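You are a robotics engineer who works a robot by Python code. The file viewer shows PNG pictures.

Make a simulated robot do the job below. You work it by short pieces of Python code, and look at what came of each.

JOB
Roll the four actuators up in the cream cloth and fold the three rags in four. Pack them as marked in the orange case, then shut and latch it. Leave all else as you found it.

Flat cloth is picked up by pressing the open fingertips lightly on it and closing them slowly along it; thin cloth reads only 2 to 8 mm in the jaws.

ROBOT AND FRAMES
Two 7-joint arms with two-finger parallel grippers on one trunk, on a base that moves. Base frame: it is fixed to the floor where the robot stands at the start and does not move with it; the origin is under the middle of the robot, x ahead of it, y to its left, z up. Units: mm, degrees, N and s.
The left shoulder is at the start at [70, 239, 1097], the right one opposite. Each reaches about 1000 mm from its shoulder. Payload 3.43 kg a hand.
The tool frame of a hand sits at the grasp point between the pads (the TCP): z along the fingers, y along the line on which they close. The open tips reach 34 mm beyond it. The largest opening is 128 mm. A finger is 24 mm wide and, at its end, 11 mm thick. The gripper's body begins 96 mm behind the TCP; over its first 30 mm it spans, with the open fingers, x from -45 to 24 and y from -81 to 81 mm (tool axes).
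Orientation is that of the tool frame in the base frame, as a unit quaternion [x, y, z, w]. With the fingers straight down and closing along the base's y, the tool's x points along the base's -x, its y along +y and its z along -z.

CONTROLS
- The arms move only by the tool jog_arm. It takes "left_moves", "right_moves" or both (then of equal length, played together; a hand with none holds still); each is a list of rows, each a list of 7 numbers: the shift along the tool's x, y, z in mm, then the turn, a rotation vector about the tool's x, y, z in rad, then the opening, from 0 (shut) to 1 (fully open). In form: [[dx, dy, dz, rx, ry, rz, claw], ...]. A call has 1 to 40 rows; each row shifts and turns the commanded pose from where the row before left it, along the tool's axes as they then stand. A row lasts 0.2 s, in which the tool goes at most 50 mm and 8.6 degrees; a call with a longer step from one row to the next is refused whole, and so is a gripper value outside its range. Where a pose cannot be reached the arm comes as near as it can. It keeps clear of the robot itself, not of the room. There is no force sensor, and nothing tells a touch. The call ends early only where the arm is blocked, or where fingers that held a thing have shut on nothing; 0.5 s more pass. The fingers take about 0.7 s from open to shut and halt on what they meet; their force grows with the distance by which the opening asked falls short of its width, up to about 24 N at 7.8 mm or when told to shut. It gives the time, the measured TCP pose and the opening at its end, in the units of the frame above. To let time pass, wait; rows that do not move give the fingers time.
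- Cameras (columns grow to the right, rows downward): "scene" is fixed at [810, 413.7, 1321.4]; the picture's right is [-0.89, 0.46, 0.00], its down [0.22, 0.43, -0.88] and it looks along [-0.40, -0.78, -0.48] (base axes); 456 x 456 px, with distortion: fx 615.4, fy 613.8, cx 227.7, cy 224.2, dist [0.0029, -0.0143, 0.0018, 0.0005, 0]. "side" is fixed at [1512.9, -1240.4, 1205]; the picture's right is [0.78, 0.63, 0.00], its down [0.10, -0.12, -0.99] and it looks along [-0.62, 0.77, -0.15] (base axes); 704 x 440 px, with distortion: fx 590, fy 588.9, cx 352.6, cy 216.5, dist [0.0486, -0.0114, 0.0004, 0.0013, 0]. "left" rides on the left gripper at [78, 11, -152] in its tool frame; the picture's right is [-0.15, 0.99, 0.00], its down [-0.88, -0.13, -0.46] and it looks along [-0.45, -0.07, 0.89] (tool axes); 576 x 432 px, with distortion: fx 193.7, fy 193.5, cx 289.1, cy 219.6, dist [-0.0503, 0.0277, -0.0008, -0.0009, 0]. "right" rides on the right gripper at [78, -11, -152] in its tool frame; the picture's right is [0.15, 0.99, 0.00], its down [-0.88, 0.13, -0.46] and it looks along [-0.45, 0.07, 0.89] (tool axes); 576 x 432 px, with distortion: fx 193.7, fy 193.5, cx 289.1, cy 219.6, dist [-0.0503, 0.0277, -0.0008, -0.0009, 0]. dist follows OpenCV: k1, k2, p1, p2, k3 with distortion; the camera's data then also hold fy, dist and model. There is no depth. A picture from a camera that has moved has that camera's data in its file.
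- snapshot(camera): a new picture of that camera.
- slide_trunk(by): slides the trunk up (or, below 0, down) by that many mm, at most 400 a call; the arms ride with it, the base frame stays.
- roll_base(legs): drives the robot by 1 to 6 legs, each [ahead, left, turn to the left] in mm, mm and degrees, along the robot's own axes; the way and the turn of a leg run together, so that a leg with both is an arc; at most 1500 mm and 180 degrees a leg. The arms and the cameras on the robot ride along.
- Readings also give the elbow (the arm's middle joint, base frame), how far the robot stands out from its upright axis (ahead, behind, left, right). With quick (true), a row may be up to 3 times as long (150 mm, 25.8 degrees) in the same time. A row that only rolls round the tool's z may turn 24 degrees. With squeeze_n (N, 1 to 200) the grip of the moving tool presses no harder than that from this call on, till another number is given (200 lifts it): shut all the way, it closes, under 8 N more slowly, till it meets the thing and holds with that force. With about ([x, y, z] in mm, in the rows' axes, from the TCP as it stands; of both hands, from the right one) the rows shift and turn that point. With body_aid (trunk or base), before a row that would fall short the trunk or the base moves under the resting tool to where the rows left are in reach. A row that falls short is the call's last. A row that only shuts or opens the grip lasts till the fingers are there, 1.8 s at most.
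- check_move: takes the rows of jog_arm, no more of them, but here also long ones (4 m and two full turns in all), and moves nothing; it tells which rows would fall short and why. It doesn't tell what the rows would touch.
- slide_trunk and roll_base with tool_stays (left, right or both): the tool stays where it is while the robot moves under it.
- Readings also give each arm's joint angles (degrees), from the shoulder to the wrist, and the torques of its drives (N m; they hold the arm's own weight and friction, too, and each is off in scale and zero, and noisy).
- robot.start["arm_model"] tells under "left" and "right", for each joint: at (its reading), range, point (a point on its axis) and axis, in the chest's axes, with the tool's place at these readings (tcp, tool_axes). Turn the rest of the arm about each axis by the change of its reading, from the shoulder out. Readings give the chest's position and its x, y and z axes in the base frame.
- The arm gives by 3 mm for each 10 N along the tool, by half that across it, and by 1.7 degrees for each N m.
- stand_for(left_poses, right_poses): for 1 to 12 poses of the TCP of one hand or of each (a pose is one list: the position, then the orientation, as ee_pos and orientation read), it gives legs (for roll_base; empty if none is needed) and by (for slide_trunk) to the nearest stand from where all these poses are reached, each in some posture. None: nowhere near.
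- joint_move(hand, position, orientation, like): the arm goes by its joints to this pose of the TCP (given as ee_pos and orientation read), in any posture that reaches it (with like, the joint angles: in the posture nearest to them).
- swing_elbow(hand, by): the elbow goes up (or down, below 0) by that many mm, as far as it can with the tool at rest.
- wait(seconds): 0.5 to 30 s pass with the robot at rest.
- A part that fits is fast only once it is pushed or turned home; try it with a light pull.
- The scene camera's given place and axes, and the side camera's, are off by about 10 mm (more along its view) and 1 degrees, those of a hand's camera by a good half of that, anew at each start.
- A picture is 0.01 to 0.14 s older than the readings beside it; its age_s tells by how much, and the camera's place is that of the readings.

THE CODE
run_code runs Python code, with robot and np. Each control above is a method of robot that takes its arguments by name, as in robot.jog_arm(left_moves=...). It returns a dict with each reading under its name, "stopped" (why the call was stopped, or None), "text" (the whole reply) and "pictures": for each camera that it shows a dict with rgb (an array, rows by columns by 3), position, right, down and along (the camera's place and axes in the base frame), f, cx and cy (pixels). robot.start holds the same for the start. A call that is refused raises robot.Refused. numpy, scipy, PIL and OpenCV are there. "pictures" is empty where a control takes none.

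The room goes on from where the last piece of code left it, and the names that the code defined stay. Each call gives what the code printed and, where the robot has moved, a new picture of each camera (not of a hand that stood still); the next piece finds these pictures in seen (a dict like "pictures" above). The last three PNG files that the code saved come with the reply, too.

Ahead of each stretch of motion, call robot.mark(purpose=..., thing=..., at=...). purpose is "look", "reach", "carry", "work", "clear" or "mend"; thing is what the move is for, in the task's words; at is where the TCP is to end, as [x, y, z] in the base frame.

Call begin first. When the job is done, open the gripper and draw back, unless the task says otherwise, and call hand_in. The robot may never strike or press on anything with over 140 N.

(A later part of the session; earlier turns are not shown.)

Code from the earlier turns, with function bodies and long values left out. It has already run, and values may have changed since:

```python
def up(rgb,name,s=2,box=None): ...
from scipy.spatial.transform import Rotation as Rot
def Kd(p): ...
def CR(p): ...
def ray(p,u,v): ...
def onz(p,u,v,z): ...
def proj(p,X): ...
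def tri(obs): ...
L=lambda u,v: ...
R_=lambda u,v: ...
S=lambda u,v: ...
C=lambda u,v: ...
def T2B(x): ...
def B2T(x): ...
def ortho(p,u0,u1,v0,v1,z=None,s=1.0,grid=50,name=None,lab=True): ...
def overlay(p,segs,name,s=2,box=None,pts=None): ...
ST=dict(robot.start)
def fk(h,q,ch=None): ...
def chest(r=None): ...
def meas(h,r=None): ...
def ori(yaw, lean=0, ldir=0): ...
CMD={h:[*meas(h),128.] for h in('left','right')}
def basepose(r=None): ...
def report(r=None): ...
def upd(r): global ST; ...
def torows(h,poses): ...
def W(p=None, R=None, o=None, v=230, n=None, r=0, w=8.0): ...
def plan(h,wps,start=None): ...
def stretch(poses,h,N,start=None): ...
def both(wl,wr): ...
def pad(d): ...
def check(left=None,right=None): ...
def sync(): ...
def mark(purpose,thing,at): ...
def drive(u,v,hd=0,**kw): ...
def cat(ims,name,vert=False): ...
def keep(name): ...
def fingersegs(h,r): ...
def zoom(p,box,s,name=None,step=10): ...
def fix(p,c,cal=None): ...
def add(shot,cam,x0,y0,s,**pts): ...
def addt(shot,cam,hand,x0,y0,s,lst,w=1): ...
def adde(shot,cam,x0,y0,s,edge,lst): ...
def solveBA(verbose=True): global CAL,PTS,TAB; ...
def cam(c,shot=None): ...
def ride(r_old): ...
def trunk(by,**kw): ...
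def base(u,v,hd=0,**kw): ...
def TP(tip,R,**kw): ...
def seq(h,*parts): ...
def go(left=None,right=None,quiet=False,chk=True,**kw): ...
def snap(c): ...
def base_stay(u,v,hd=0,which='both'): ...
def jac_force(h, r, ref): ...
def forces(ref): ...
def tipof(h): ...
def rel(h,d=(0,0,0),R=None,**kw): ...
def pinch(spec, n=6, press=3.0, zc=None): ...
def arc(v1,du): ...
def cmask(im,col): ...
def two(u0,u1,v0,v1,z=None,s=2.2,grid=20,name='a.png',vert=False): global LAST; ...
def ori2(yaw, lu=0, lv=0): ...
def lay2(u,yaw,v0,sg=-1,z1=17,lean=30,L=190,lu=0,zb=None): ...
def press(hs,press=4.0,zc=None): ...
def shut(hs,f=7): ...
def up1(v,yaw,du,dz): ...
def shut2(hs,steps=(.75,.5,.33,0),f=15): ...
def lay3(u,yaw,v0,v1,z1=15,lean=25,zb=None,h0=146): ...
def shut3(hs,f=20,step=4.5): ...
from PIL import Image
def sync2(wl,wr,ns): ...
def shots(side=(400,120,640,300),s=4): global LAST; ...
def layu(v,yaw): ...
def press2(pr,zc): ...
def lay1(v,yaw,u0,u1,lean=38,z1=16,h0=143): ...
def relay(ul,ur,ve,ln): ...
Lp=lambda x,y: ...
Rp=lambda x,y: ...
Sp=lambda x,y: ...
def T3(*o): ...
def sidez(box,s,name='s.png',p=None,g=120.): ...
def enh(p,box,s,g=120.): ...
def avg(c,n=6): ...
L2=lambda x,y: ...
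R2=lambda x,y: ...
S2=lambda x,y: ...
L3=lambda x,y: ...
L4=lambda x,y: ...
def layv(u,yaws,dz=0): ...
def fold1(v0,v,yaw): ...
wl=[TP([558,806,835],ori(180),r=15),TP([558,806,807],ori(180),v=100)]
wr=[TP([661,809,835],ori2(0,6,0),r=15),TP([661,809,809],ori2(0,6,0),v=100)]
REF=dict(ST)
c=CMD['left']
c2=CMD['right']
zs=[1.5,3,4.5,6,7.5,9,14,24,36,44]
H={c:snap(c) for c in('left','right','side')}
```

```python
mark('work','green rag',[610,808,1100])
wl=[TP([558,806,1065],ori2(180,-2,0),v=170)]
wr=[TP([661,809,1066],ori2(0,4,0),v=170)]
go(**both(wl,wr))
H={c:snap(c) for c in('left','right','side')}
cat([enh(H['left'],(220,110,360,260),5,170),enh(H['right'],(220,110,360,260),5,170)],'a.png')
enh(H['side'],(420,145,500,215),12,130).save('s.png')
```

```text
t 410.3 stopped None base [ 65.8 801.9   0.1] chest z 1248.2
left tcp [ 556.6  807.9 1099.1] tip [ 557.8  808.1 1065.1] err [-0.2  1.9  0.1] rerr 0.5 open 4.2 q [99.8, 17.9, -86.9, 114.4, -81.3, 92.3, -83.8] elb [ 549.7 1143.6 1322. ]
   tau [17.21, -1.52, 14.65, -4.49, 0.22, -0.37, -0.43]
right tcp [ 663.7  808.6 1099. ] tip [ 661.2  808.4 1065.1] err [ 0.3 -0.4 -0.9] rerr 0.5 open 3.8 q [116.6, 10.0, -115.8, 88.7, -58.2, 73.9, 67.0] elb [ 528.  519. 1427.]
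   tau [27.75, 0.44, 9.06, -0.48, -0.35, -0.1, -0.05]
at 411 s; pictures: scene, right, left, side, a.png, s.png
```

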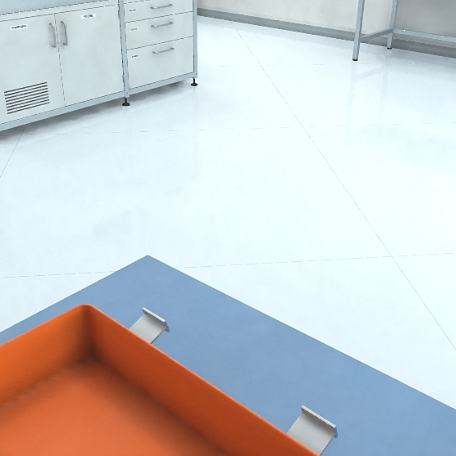

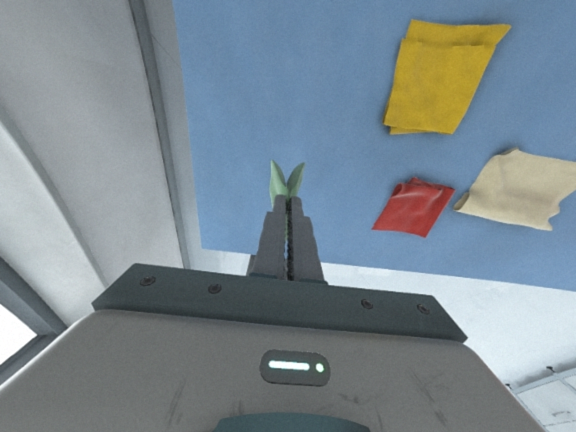

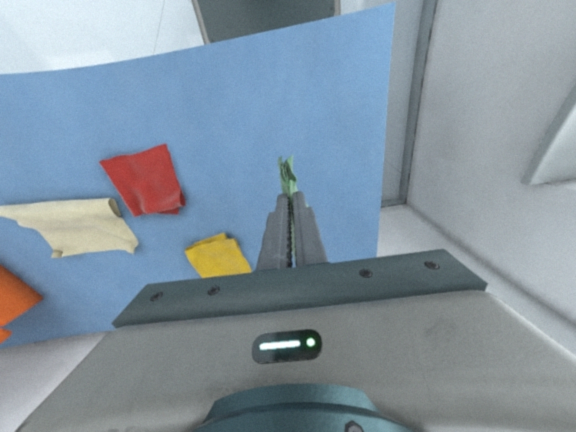

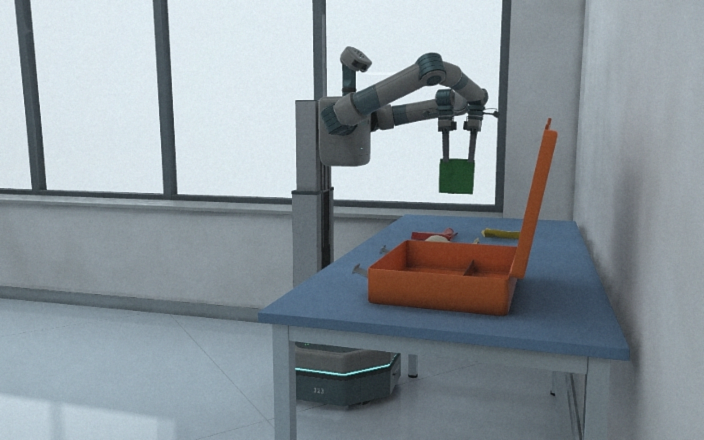

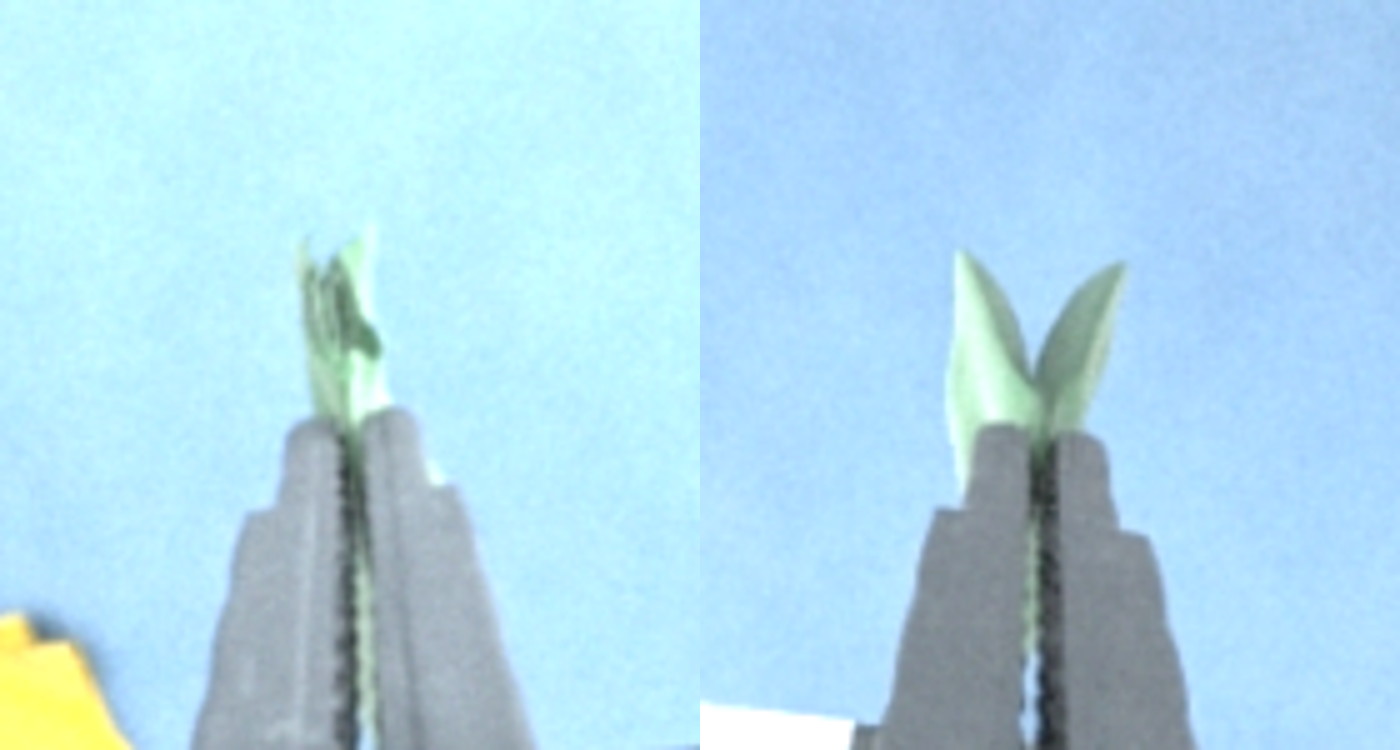

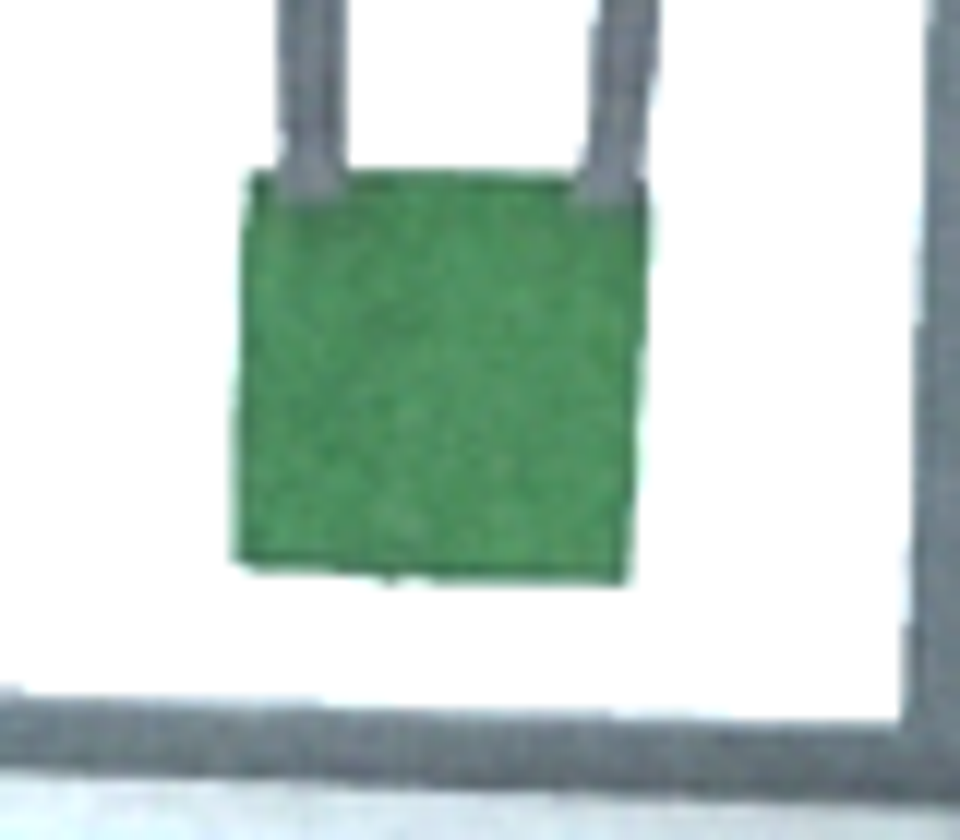

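```python
mark('carry','green rag',[665,-260,1100])
base(120,-262,0)
report()
two(480,930,-500,0,z=890,s=1.7,grid=25)
keep('case1')
C1={c:avg(c,4) for c in('left','right','side','scene')}
cat([Image.fromarray(C1[c]['rgb']).resize((864,648),Image.BICUBIC) for c in('left','right')],'b.png')
```

```text
t 416.5 stopped None base [ 140.7 -258.6    1.2] chest z 1248.2
left tcp [ 622.8 -247.9 1098.6] tip [ 624.  -247.7 1064.6] err [-0.2  1.9  0.1] rerr 0.5 open 4.2 q [99.8, 17.9, -87.0, 114.4, -81.3, 92.2, -83.8] elb [ 609.8   88.4 1321. ]
   tau [18.01, -1.97, 14.67, -4.69, 0.18, -0.31, -0.31]
right tcp [ 729.7 -245.9 1098.6] tip [ 727.4 -246.  1064.7] err [ 0.4 -0.4 -0.9] rerr 0.5 open 3.8 q [116.7, 10.2, -115.8, 89.1, -58.4, 73.4, 67.2] elb [ 599.  -538.6 1427. ]
   tau [27.96, 1.02, 9.23, -0.06, -0.34, -0.21, 0.0]
at 418 s; pictures: scene, right, left, side, a.png, b.png
```

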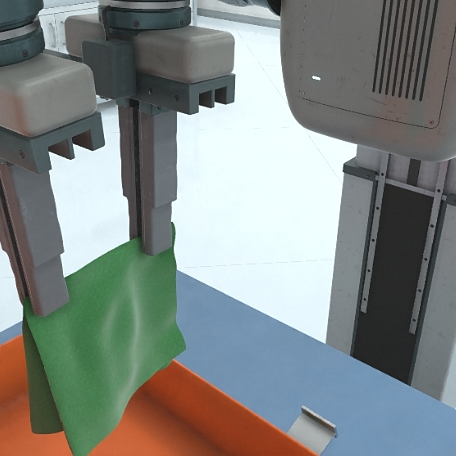

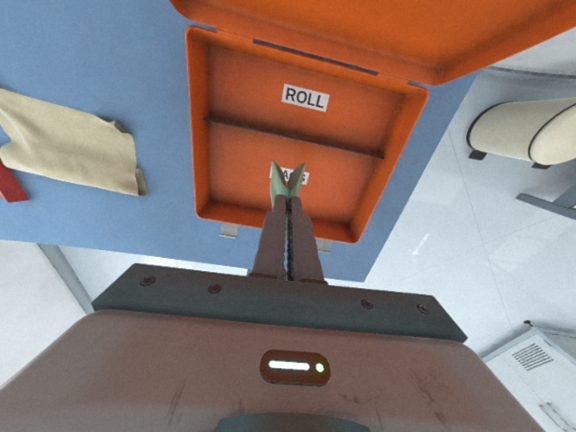

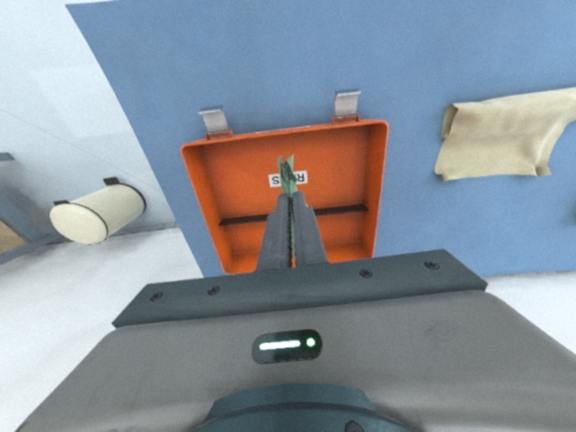

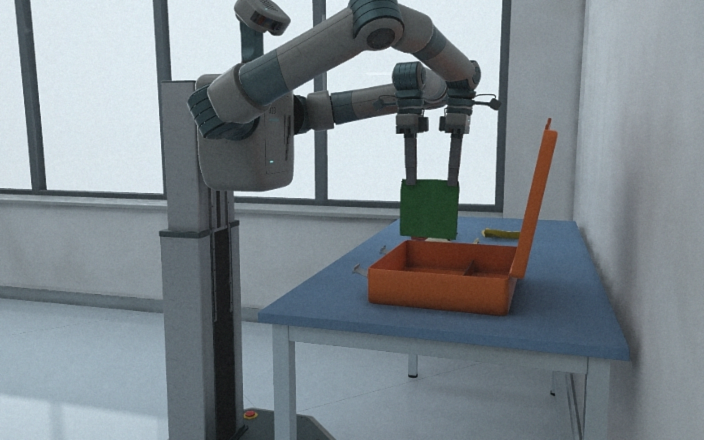

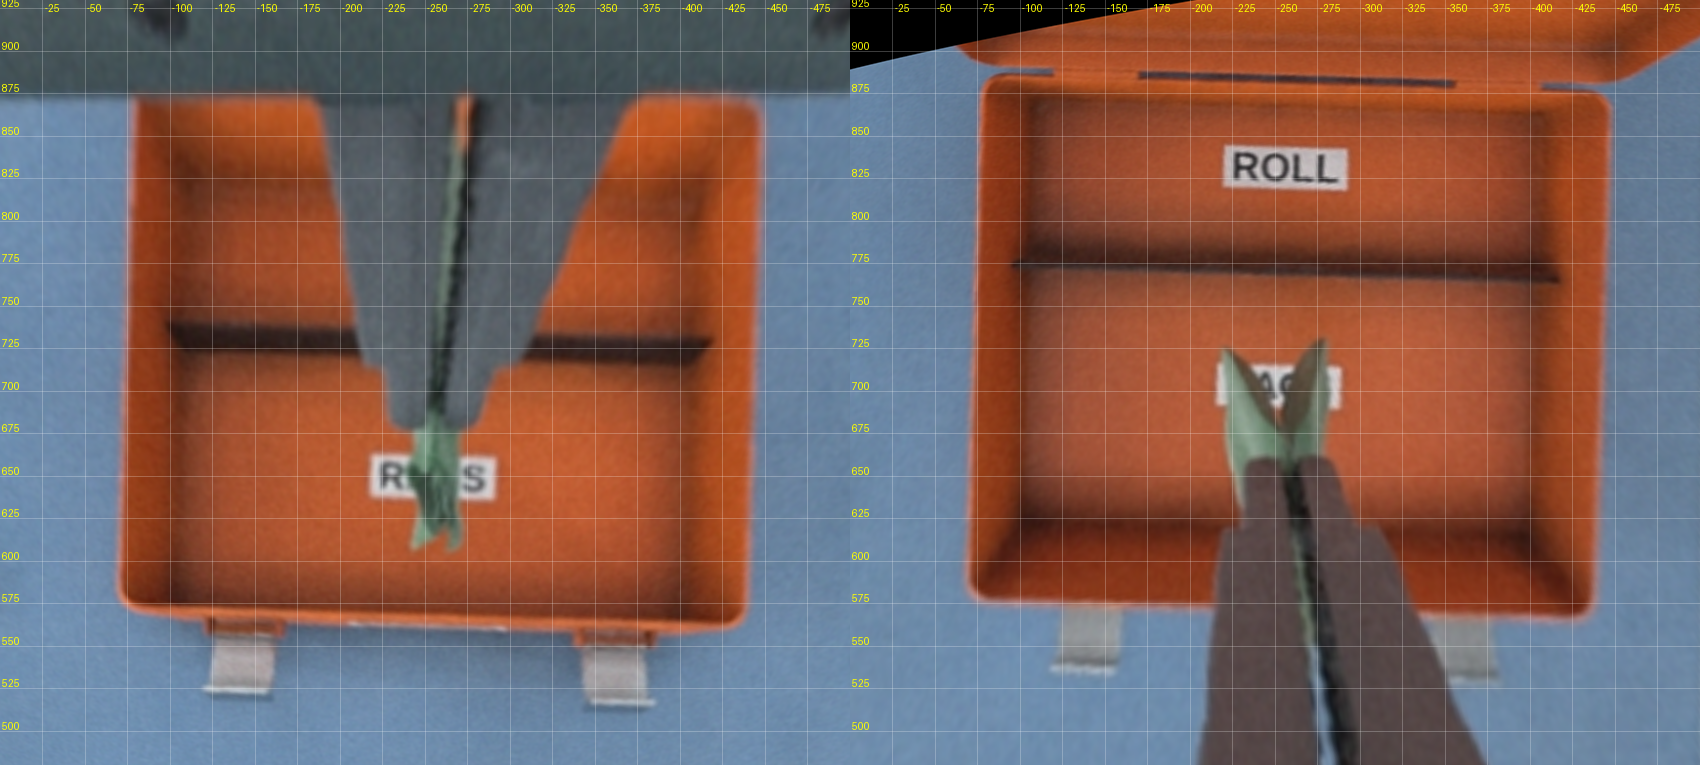

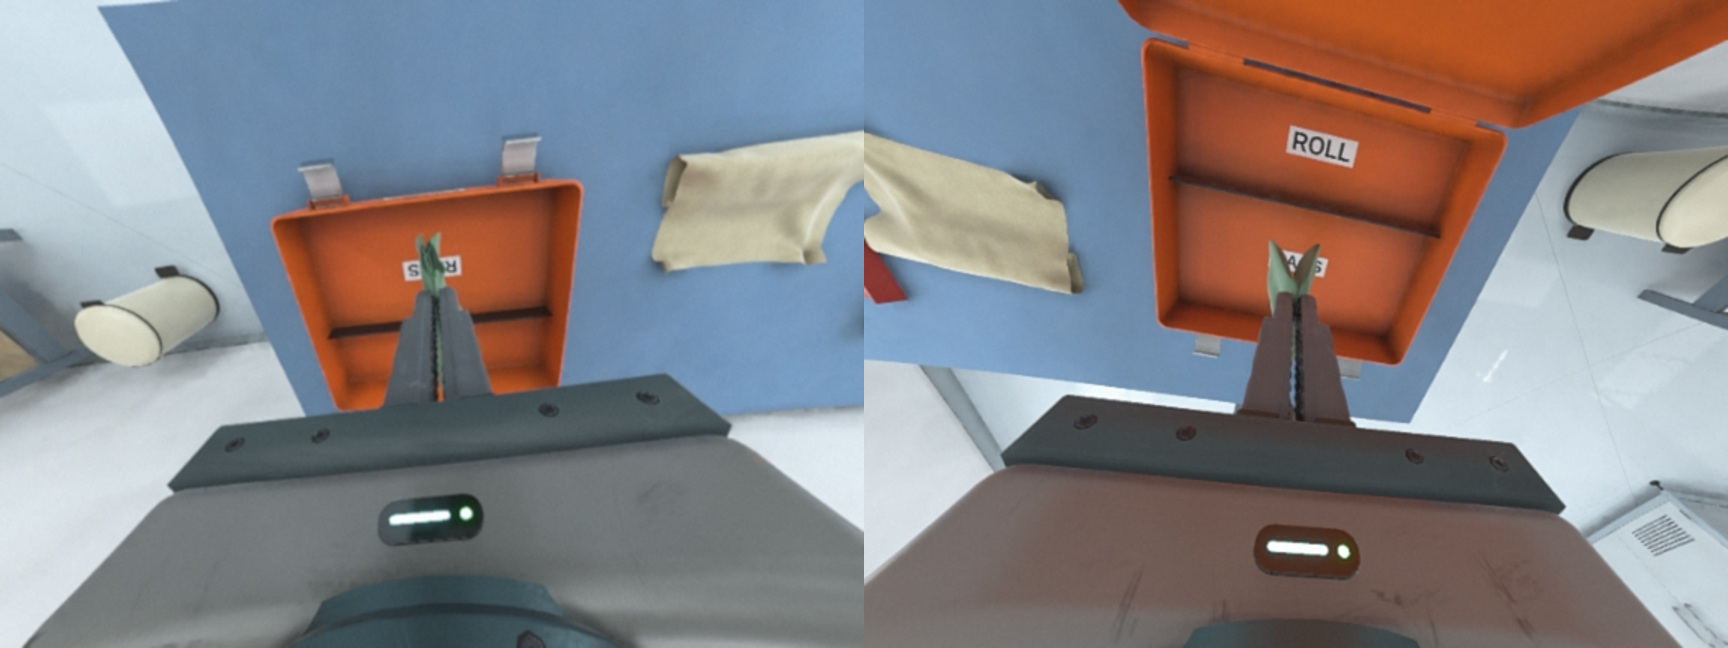

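```python
def OP(c,u,v,z):  # pixel of an ortho reading
    x=proj(C1[c],T2B(np.array([[u,v,z]])))[0]; return (C1[c],x[0],x[1])
def T2(a,b,z=890): T3(OP('left',*a,z),OP('right',*b,z))
f=lambda x,y,off=0:(930-y/1.7,0-(x-off)/1.7)
print('label RAGS corners'); T2(f(372,454),f(1218,363,850)); T2(f(494,499),f(1340,409,850))
print('divider top ends'); T2(f(165,322),f(1011,263,850)); T2(f(714,338),f(1560,281,850))
print('latch tips'); T2(f(204,688),f(1051,667,850)); T2(f(270,692),f(1116,671,850)); T2(f(654,704),f(1498,683,850))
print('rim near corners'); T2(f(124,603),f(972,595,850)); T2(f(740,622),f(1588,613,850))
cat([enh(C1['left'],(170,75,400,170),7,230)],'a.png')
cat([enh(C1['right'],(170,0,470,110),5,230)],'b.png')
enh(C1['scene'],(270,390,350,456),10,255).save('s.png')
```

```text
label RAGS corners
[ 692. -213.  804.] [0.7, 0.7]
[ 658. -302.  806.] [0.6, 0.6]
divider top ends
[769. -76. 839.] [1.0, 1.0]
[ 757. -444.  840.] [0.6, 0.6]
latch tips
[ 525. -114.  873.] [0.8, 0.8]
[ 522. -154.  873.] [1.1, 1.1]
[ 515. -389.  874.] [1.5, 1.5]
rim near corners
[576. -69. 884.] [0.5, 0.5]
[ 565. -438.  883.] [0.4, 0.4]
at 418 s; pictures: a.png, b.png, s.png
```

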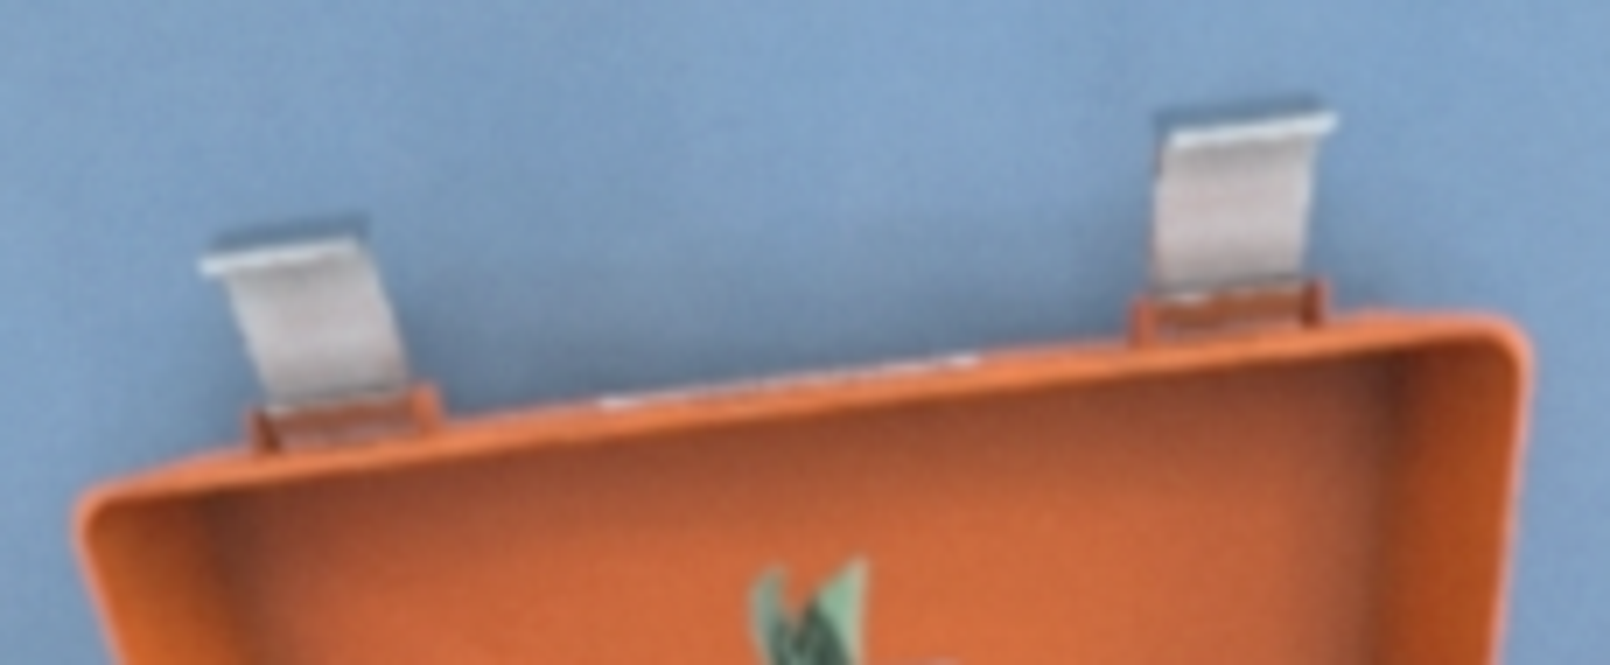

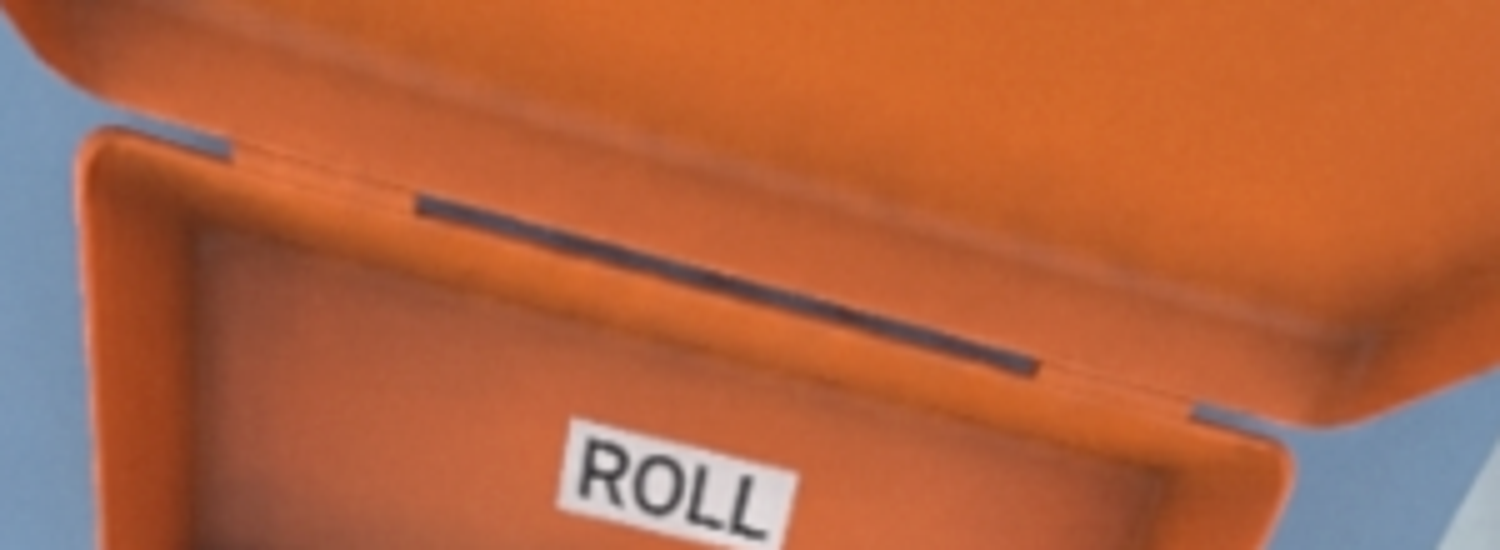

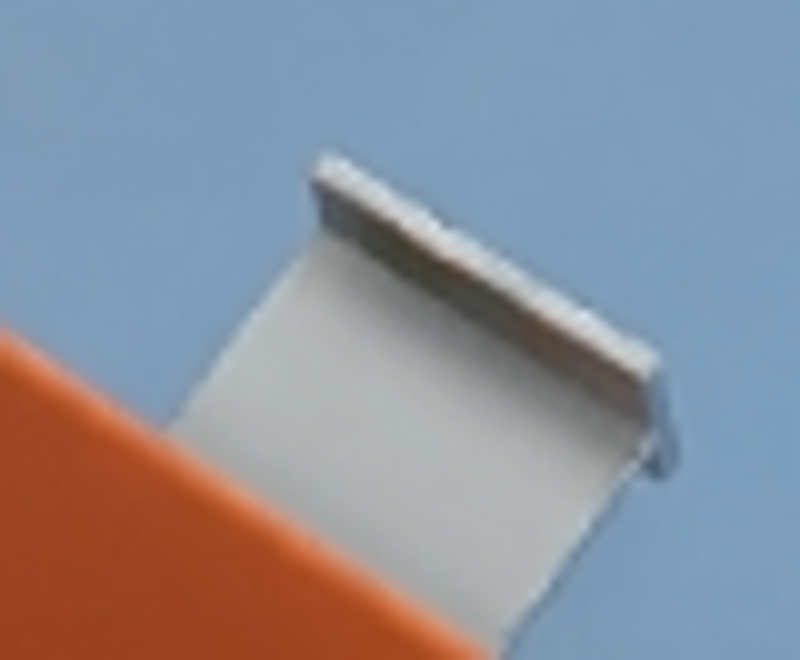

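```python
RC=Rot.from_euler('z',-1.8,degrees=True); C0=np.array([666,-256,0.])
def CF(a,b,z): return C0+RC.apply([a-666,b+256,z])
def laycase(P,al,ar,ll=-2,lr=4,ns=None):
    wl=[TP(CF(al,b-2,z),RC*ori2(180,ll,l),r=15) for b,z,l in P]
    wr=[TP(CF(ar,b+1,z+1),RC*ori2(0,lr,l),r=15) for b,z,l in P]
    wl[-1]['r']=wr[-1]['r']=0
    return sync2(wl,wr,ns)
P=[(-205,1005,-20),(-158,950,-35),(-146,916,-40),(-178,868,-43),(-232,825,-44)]
d=laycase(P,619,722,ns=[4,4,2,3,4])
check(**d)
```

```text
17 rows: every row is in reach
at 418 s; pictures: scene, side
```

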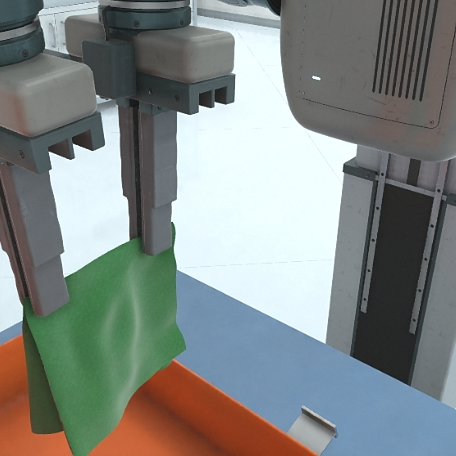

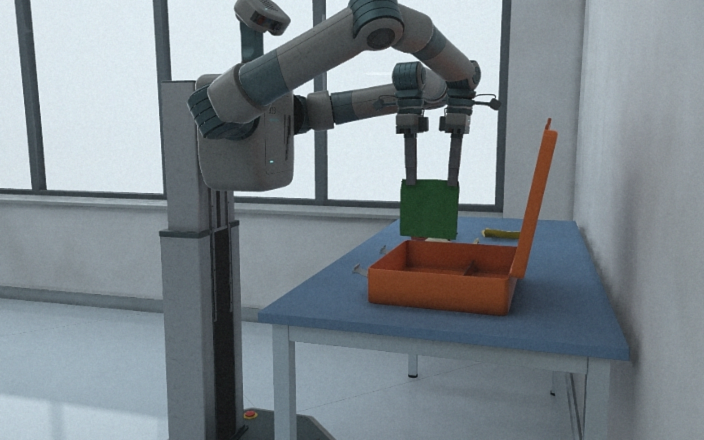

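```python
mark('carry','green rag',[670,-255,850])
go(left=d['left'][:9],right=d['right'][:9])
H={c:snap(c) for c in('left','right','scene')}
cat([enh(H['left'],(150,90,450,280),3,230),enh(H['right'],(130,90,430,280),3,230)],'a.png')
```

```text
t 421.1 stopped None base [ 140.7 -258.6    1.2] chest z 1248.4
left tcp [ 621.3 -170.3  960.7] tip [ 623.2 -149.5  933.9] err [0.9 2.9 0.8] rerr 0.5 open 3.8 q [99.3, 3.6, -116.5, 108.1, -85.6, 100.5, -82.3] elb [ 626.8  -13.9 1303. ]
   tau [17.56, 0.08, 13.46, -3.78, 0.13, 0.2, -0.42]
right tcp [ 726.2 -175.5  959.6] tip [ 724.4 -155.1  932.4] err [-0.8 -2.  -1.3] rerr 0.7 open 3.8 q [94.1, 20.8, -111.4, 96.3, -68.6, 36.0, 63.6] elb [ 623.6 -614.9 1267. ]
   tau [28.55, -1.19, 10.92, 3.47, 0.04, -0.64, -0.05]
at 421 s; pictures: scene, right, left, side, a.png
```

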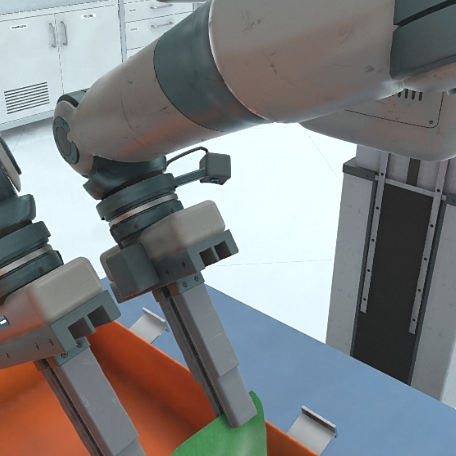

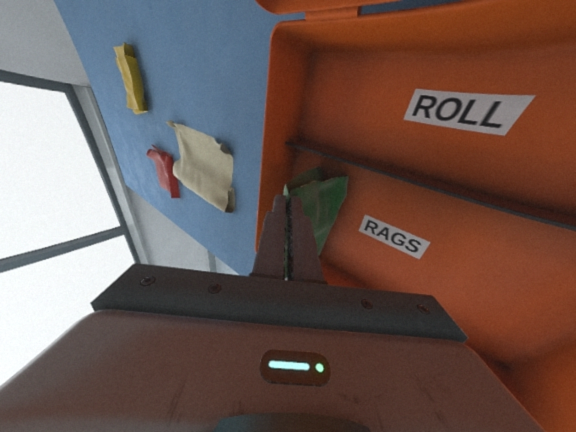

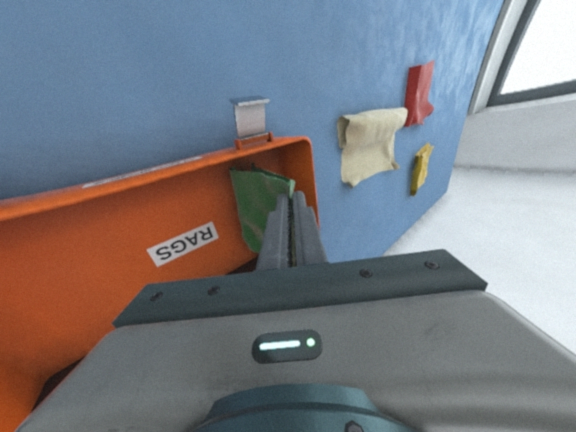

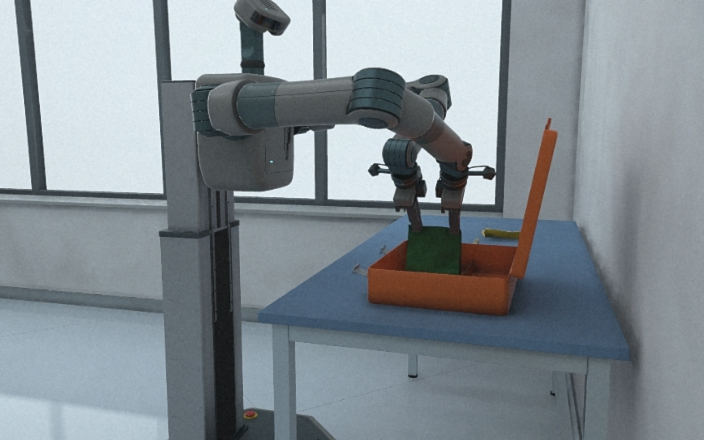

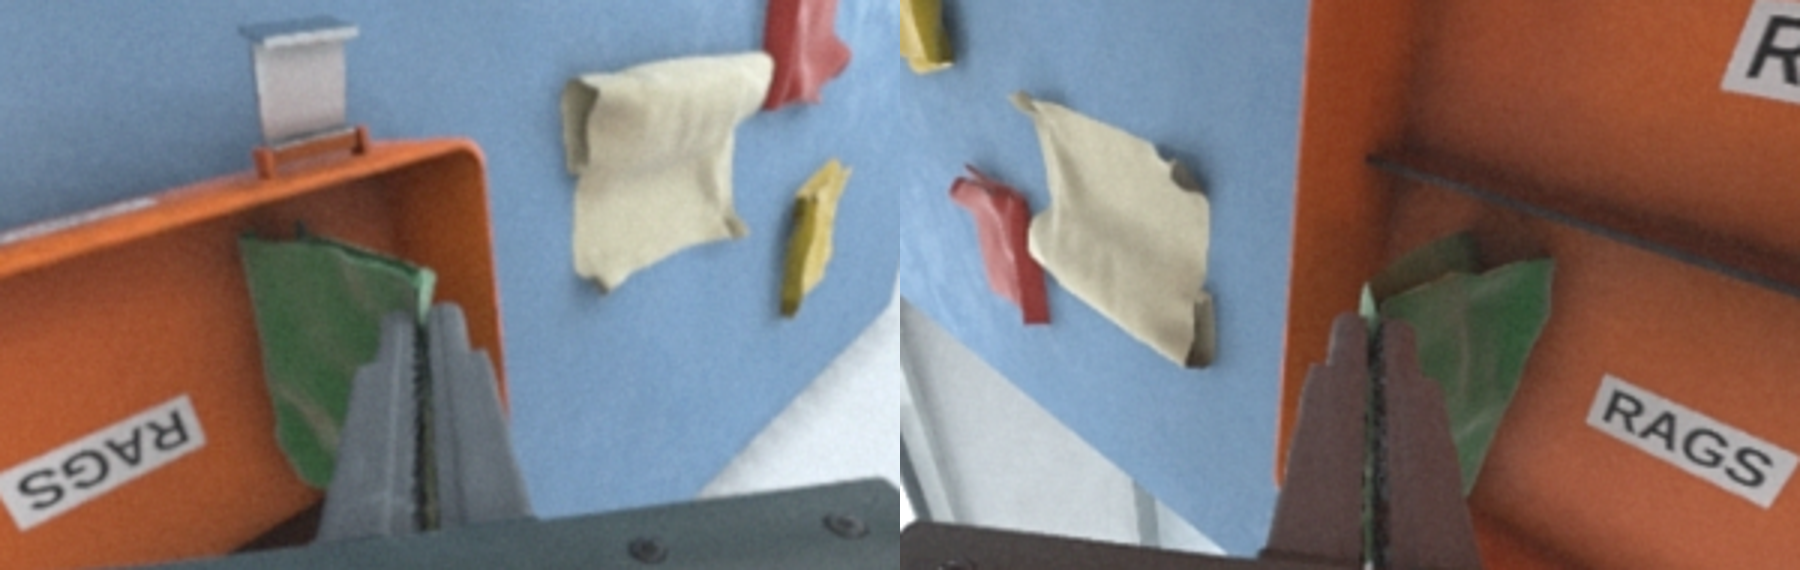

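```python
for c,x,y in[('left',230.7,168.3),('left',250.5,165),('right',347.7,176.7),('right',321.5,168),('left',252,250)]:
    print(c,[B2T(onz(H[c],x-.5,y-.5,z)).round().tolist() for z in(805,815,825)])
enh(snap('side'),(390,215,480,290),10,120).save('s.png')
```

```text
left [[596.0, -157.0, 805.0], [594.0, -161.0, 815.0], [592.0, -164.0, 825.0]]
left [[601.0, -125.0, 805.0], [598.0, -130.0, 815.0], [596.0, -134.0, 825.0]]
right [[737.0, -169.0, 805.0], [740.0, -173.0, 815.0], [742.0, -176.0, 825.0]]
right [[738.0, -125.0, 805.0], [740.0, -129.0, 815.0], [743.0, -134.0, 825.0]]
left [[744.0, -168.0, 805.0], [737.0, -171.0, 815.0], [729.0, -174.0, 825.0]]
at 422 s; pictures: s.png
```

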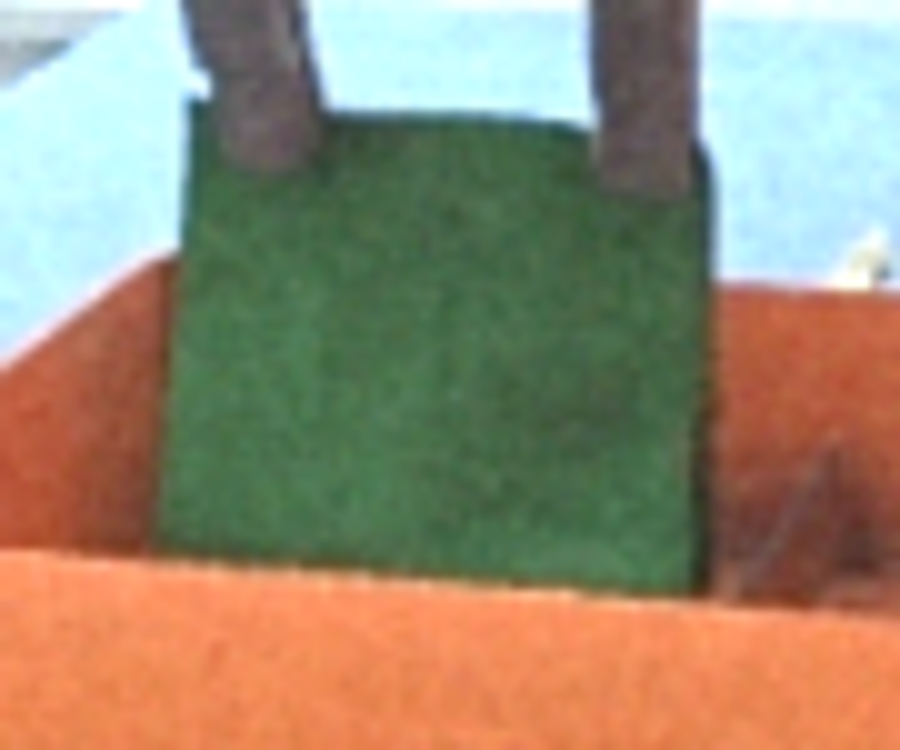

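```python
P=[(-128,943,-38),(-103,940,-38),(-108,930,-39),(-152,924,-40),(-197,902,-41),(-233,865,-42),(-252,825,-42)]
d=laycase(P,619,722,ns=[1,2,1,2,2,2,3])
go(**d)
H={c:snap(c) for c in('left','right','scene')}
cat([enh(H['left'],(150,90,450,280),3,230),enh(H['right'],(130,90,430,280),3,230)],'b.png')
two(560,780,-300,-60,z=806,s=3.4)
```

```text
t 425.8 stopped None base [ 140.7 -258.6    1.2] chest z 1248.0
left tcp [ 617.9 -272.   849.8] tip [ 620.1 -249.2  824.7] err [ 0.7  3.2 -0.5] rerr 0.6 open 3.8 q [87.2, -14.4, -123.7, 84.9, -87.7, 99.2, -84.4] elb [ 609.9 -145.6 1210. ]
   tau [17.9, -1.81, 11.69, -3.8, 0.09, 0.25, -0.42]
right tcp [ 723.3 -278.5  850.8] tip [ 721.4 -256.   825.5] err [-0.5 -3.  -0.4] rerr 0.6 open 3.8 q [79.9, 33.3, -109.4, 94.8, -66.4, 33.0, 42.4] elb [ 581.2 -701.2 1172. ]
   tau [26.84, -0.89, 10.1, 5.59, 0.08, -0.63, -0.03]
at 426 s; pictures: scene, right, left, side, b.png, a.png
```

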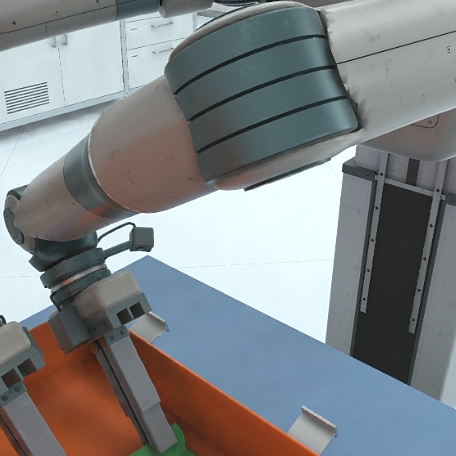

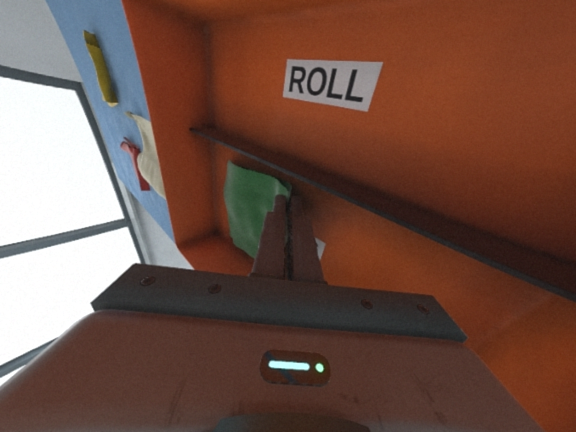

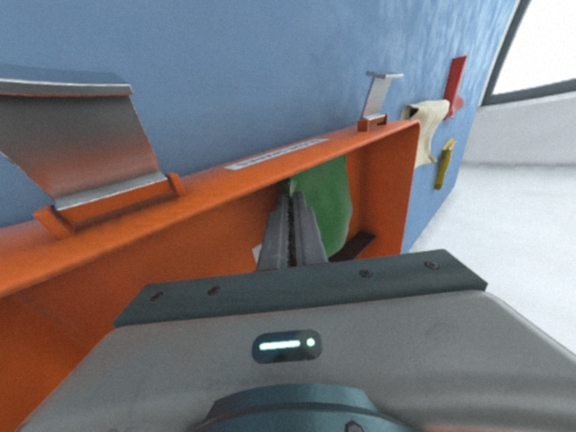

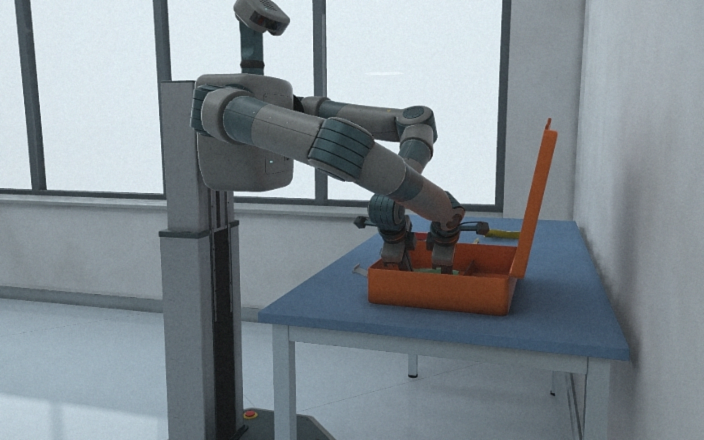

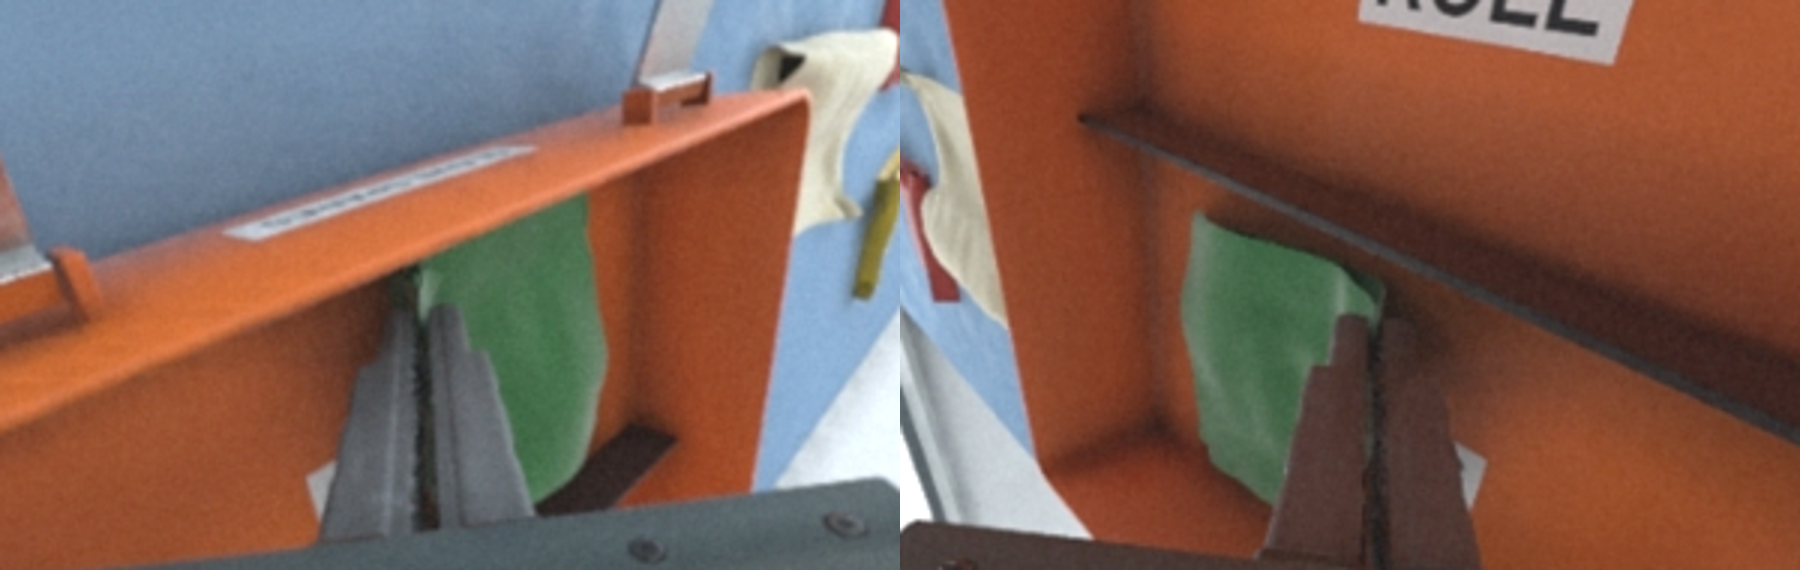

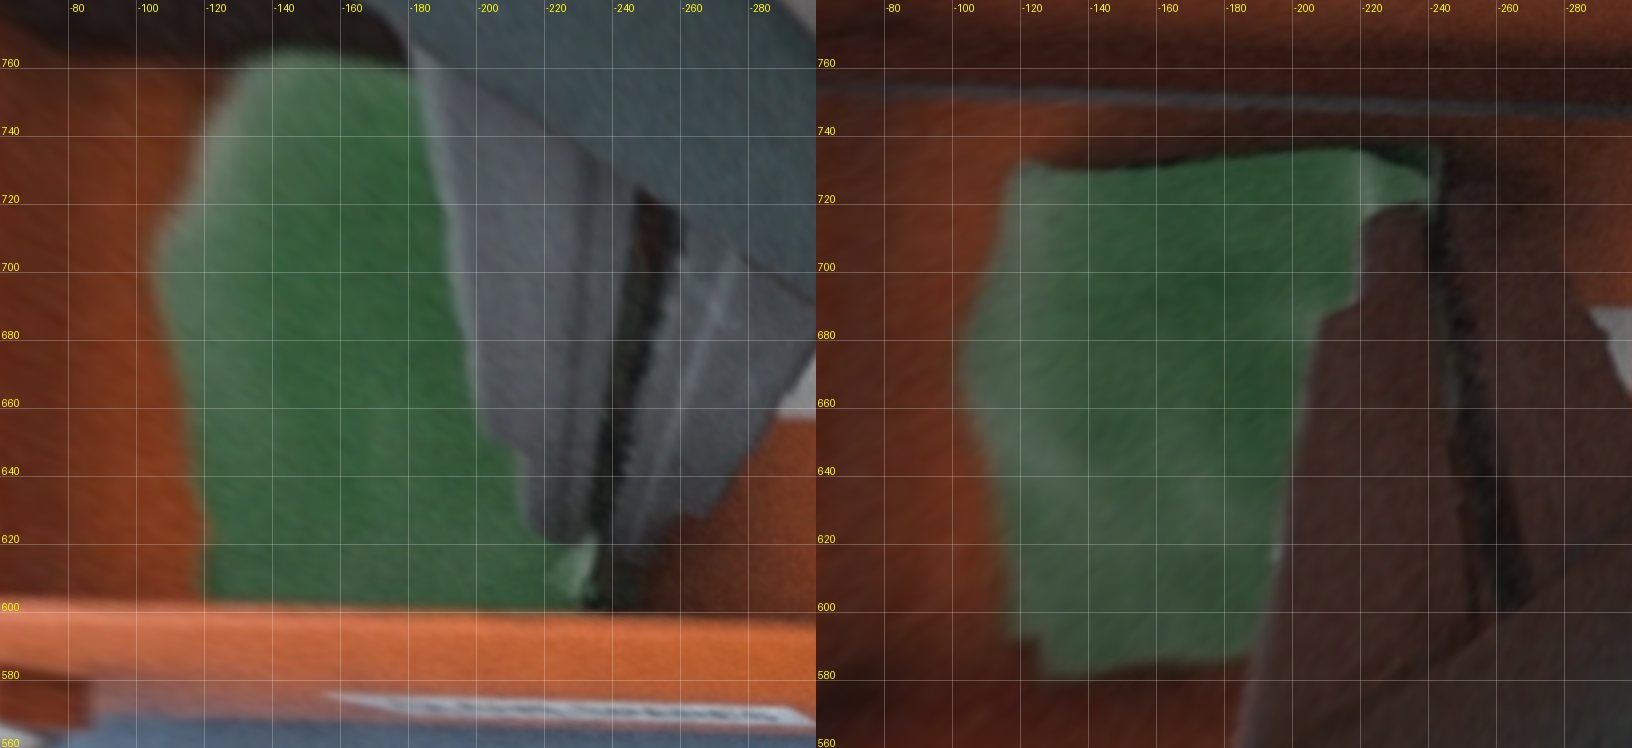

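```python
mark('clear','green rag',[670,-250,1040])
go(left=[(CMD['left'][0],CMD['left'][1],19.)],right=[(CMD['right'][0],CMD['right'][1],19.)],squeeze_n=200,chk=False,quiet=True)
wl=[TP(CF(619,-266,858),RC*ori2(180,-2,-40),r=20,o=19),TP(CF(612,-268,930),RC*ori2(180,-2,-22),r=30,o=30),TP([600,-235,1000],ori(180),o=50)]
wr=[TP(CF(722,-264,858),RC*ori2(0,4,-40),r=20,o=19),TP(CF(724,-266,930),RC*ori2(0,4,-22),r=30,o=30),TP([728,-260,1000],ori(0),o=50)]
go(**sync2(wl,wr,[2,4,4]))
two(550,790,-320,-50,z=810,s=3.1)
```

```text
t 429.1 stopped None base [ 140.7 -258.6    1.2] chest z 1249.0
left tcp [ 600.9 -232.9 1034.1] tip [ 601.2 -232.7 1000.1] err [0.9 2.1 0.1] rerr 0.7 open 49.8 q [100.3, 19.6, -97.9, 119.7, -84.2, 81.9, -82.6] elb [ 606.3  100.7 1319. ]
   tau [17.28, -1.2, 14.23, -4.5, 0.1, -0.3, -0.35]
right tcp [ 728.  -260.3 1033.8] tip [ 727.8 -260.7  999.8] err [-0.  -0.3 -0.2] rerr 0.6 open 49.8 q [113.3, 11.4, -119.5, 95.4, -67.6, 65.7, 74.0] elb [ 608.2 -547.8 1403. ]
   tau [28.34, 0.33, 9.47, 1.08, -0.24, -0.14, 0.0]
at 429 s; pictures: scene, right, left, side, a.png
```

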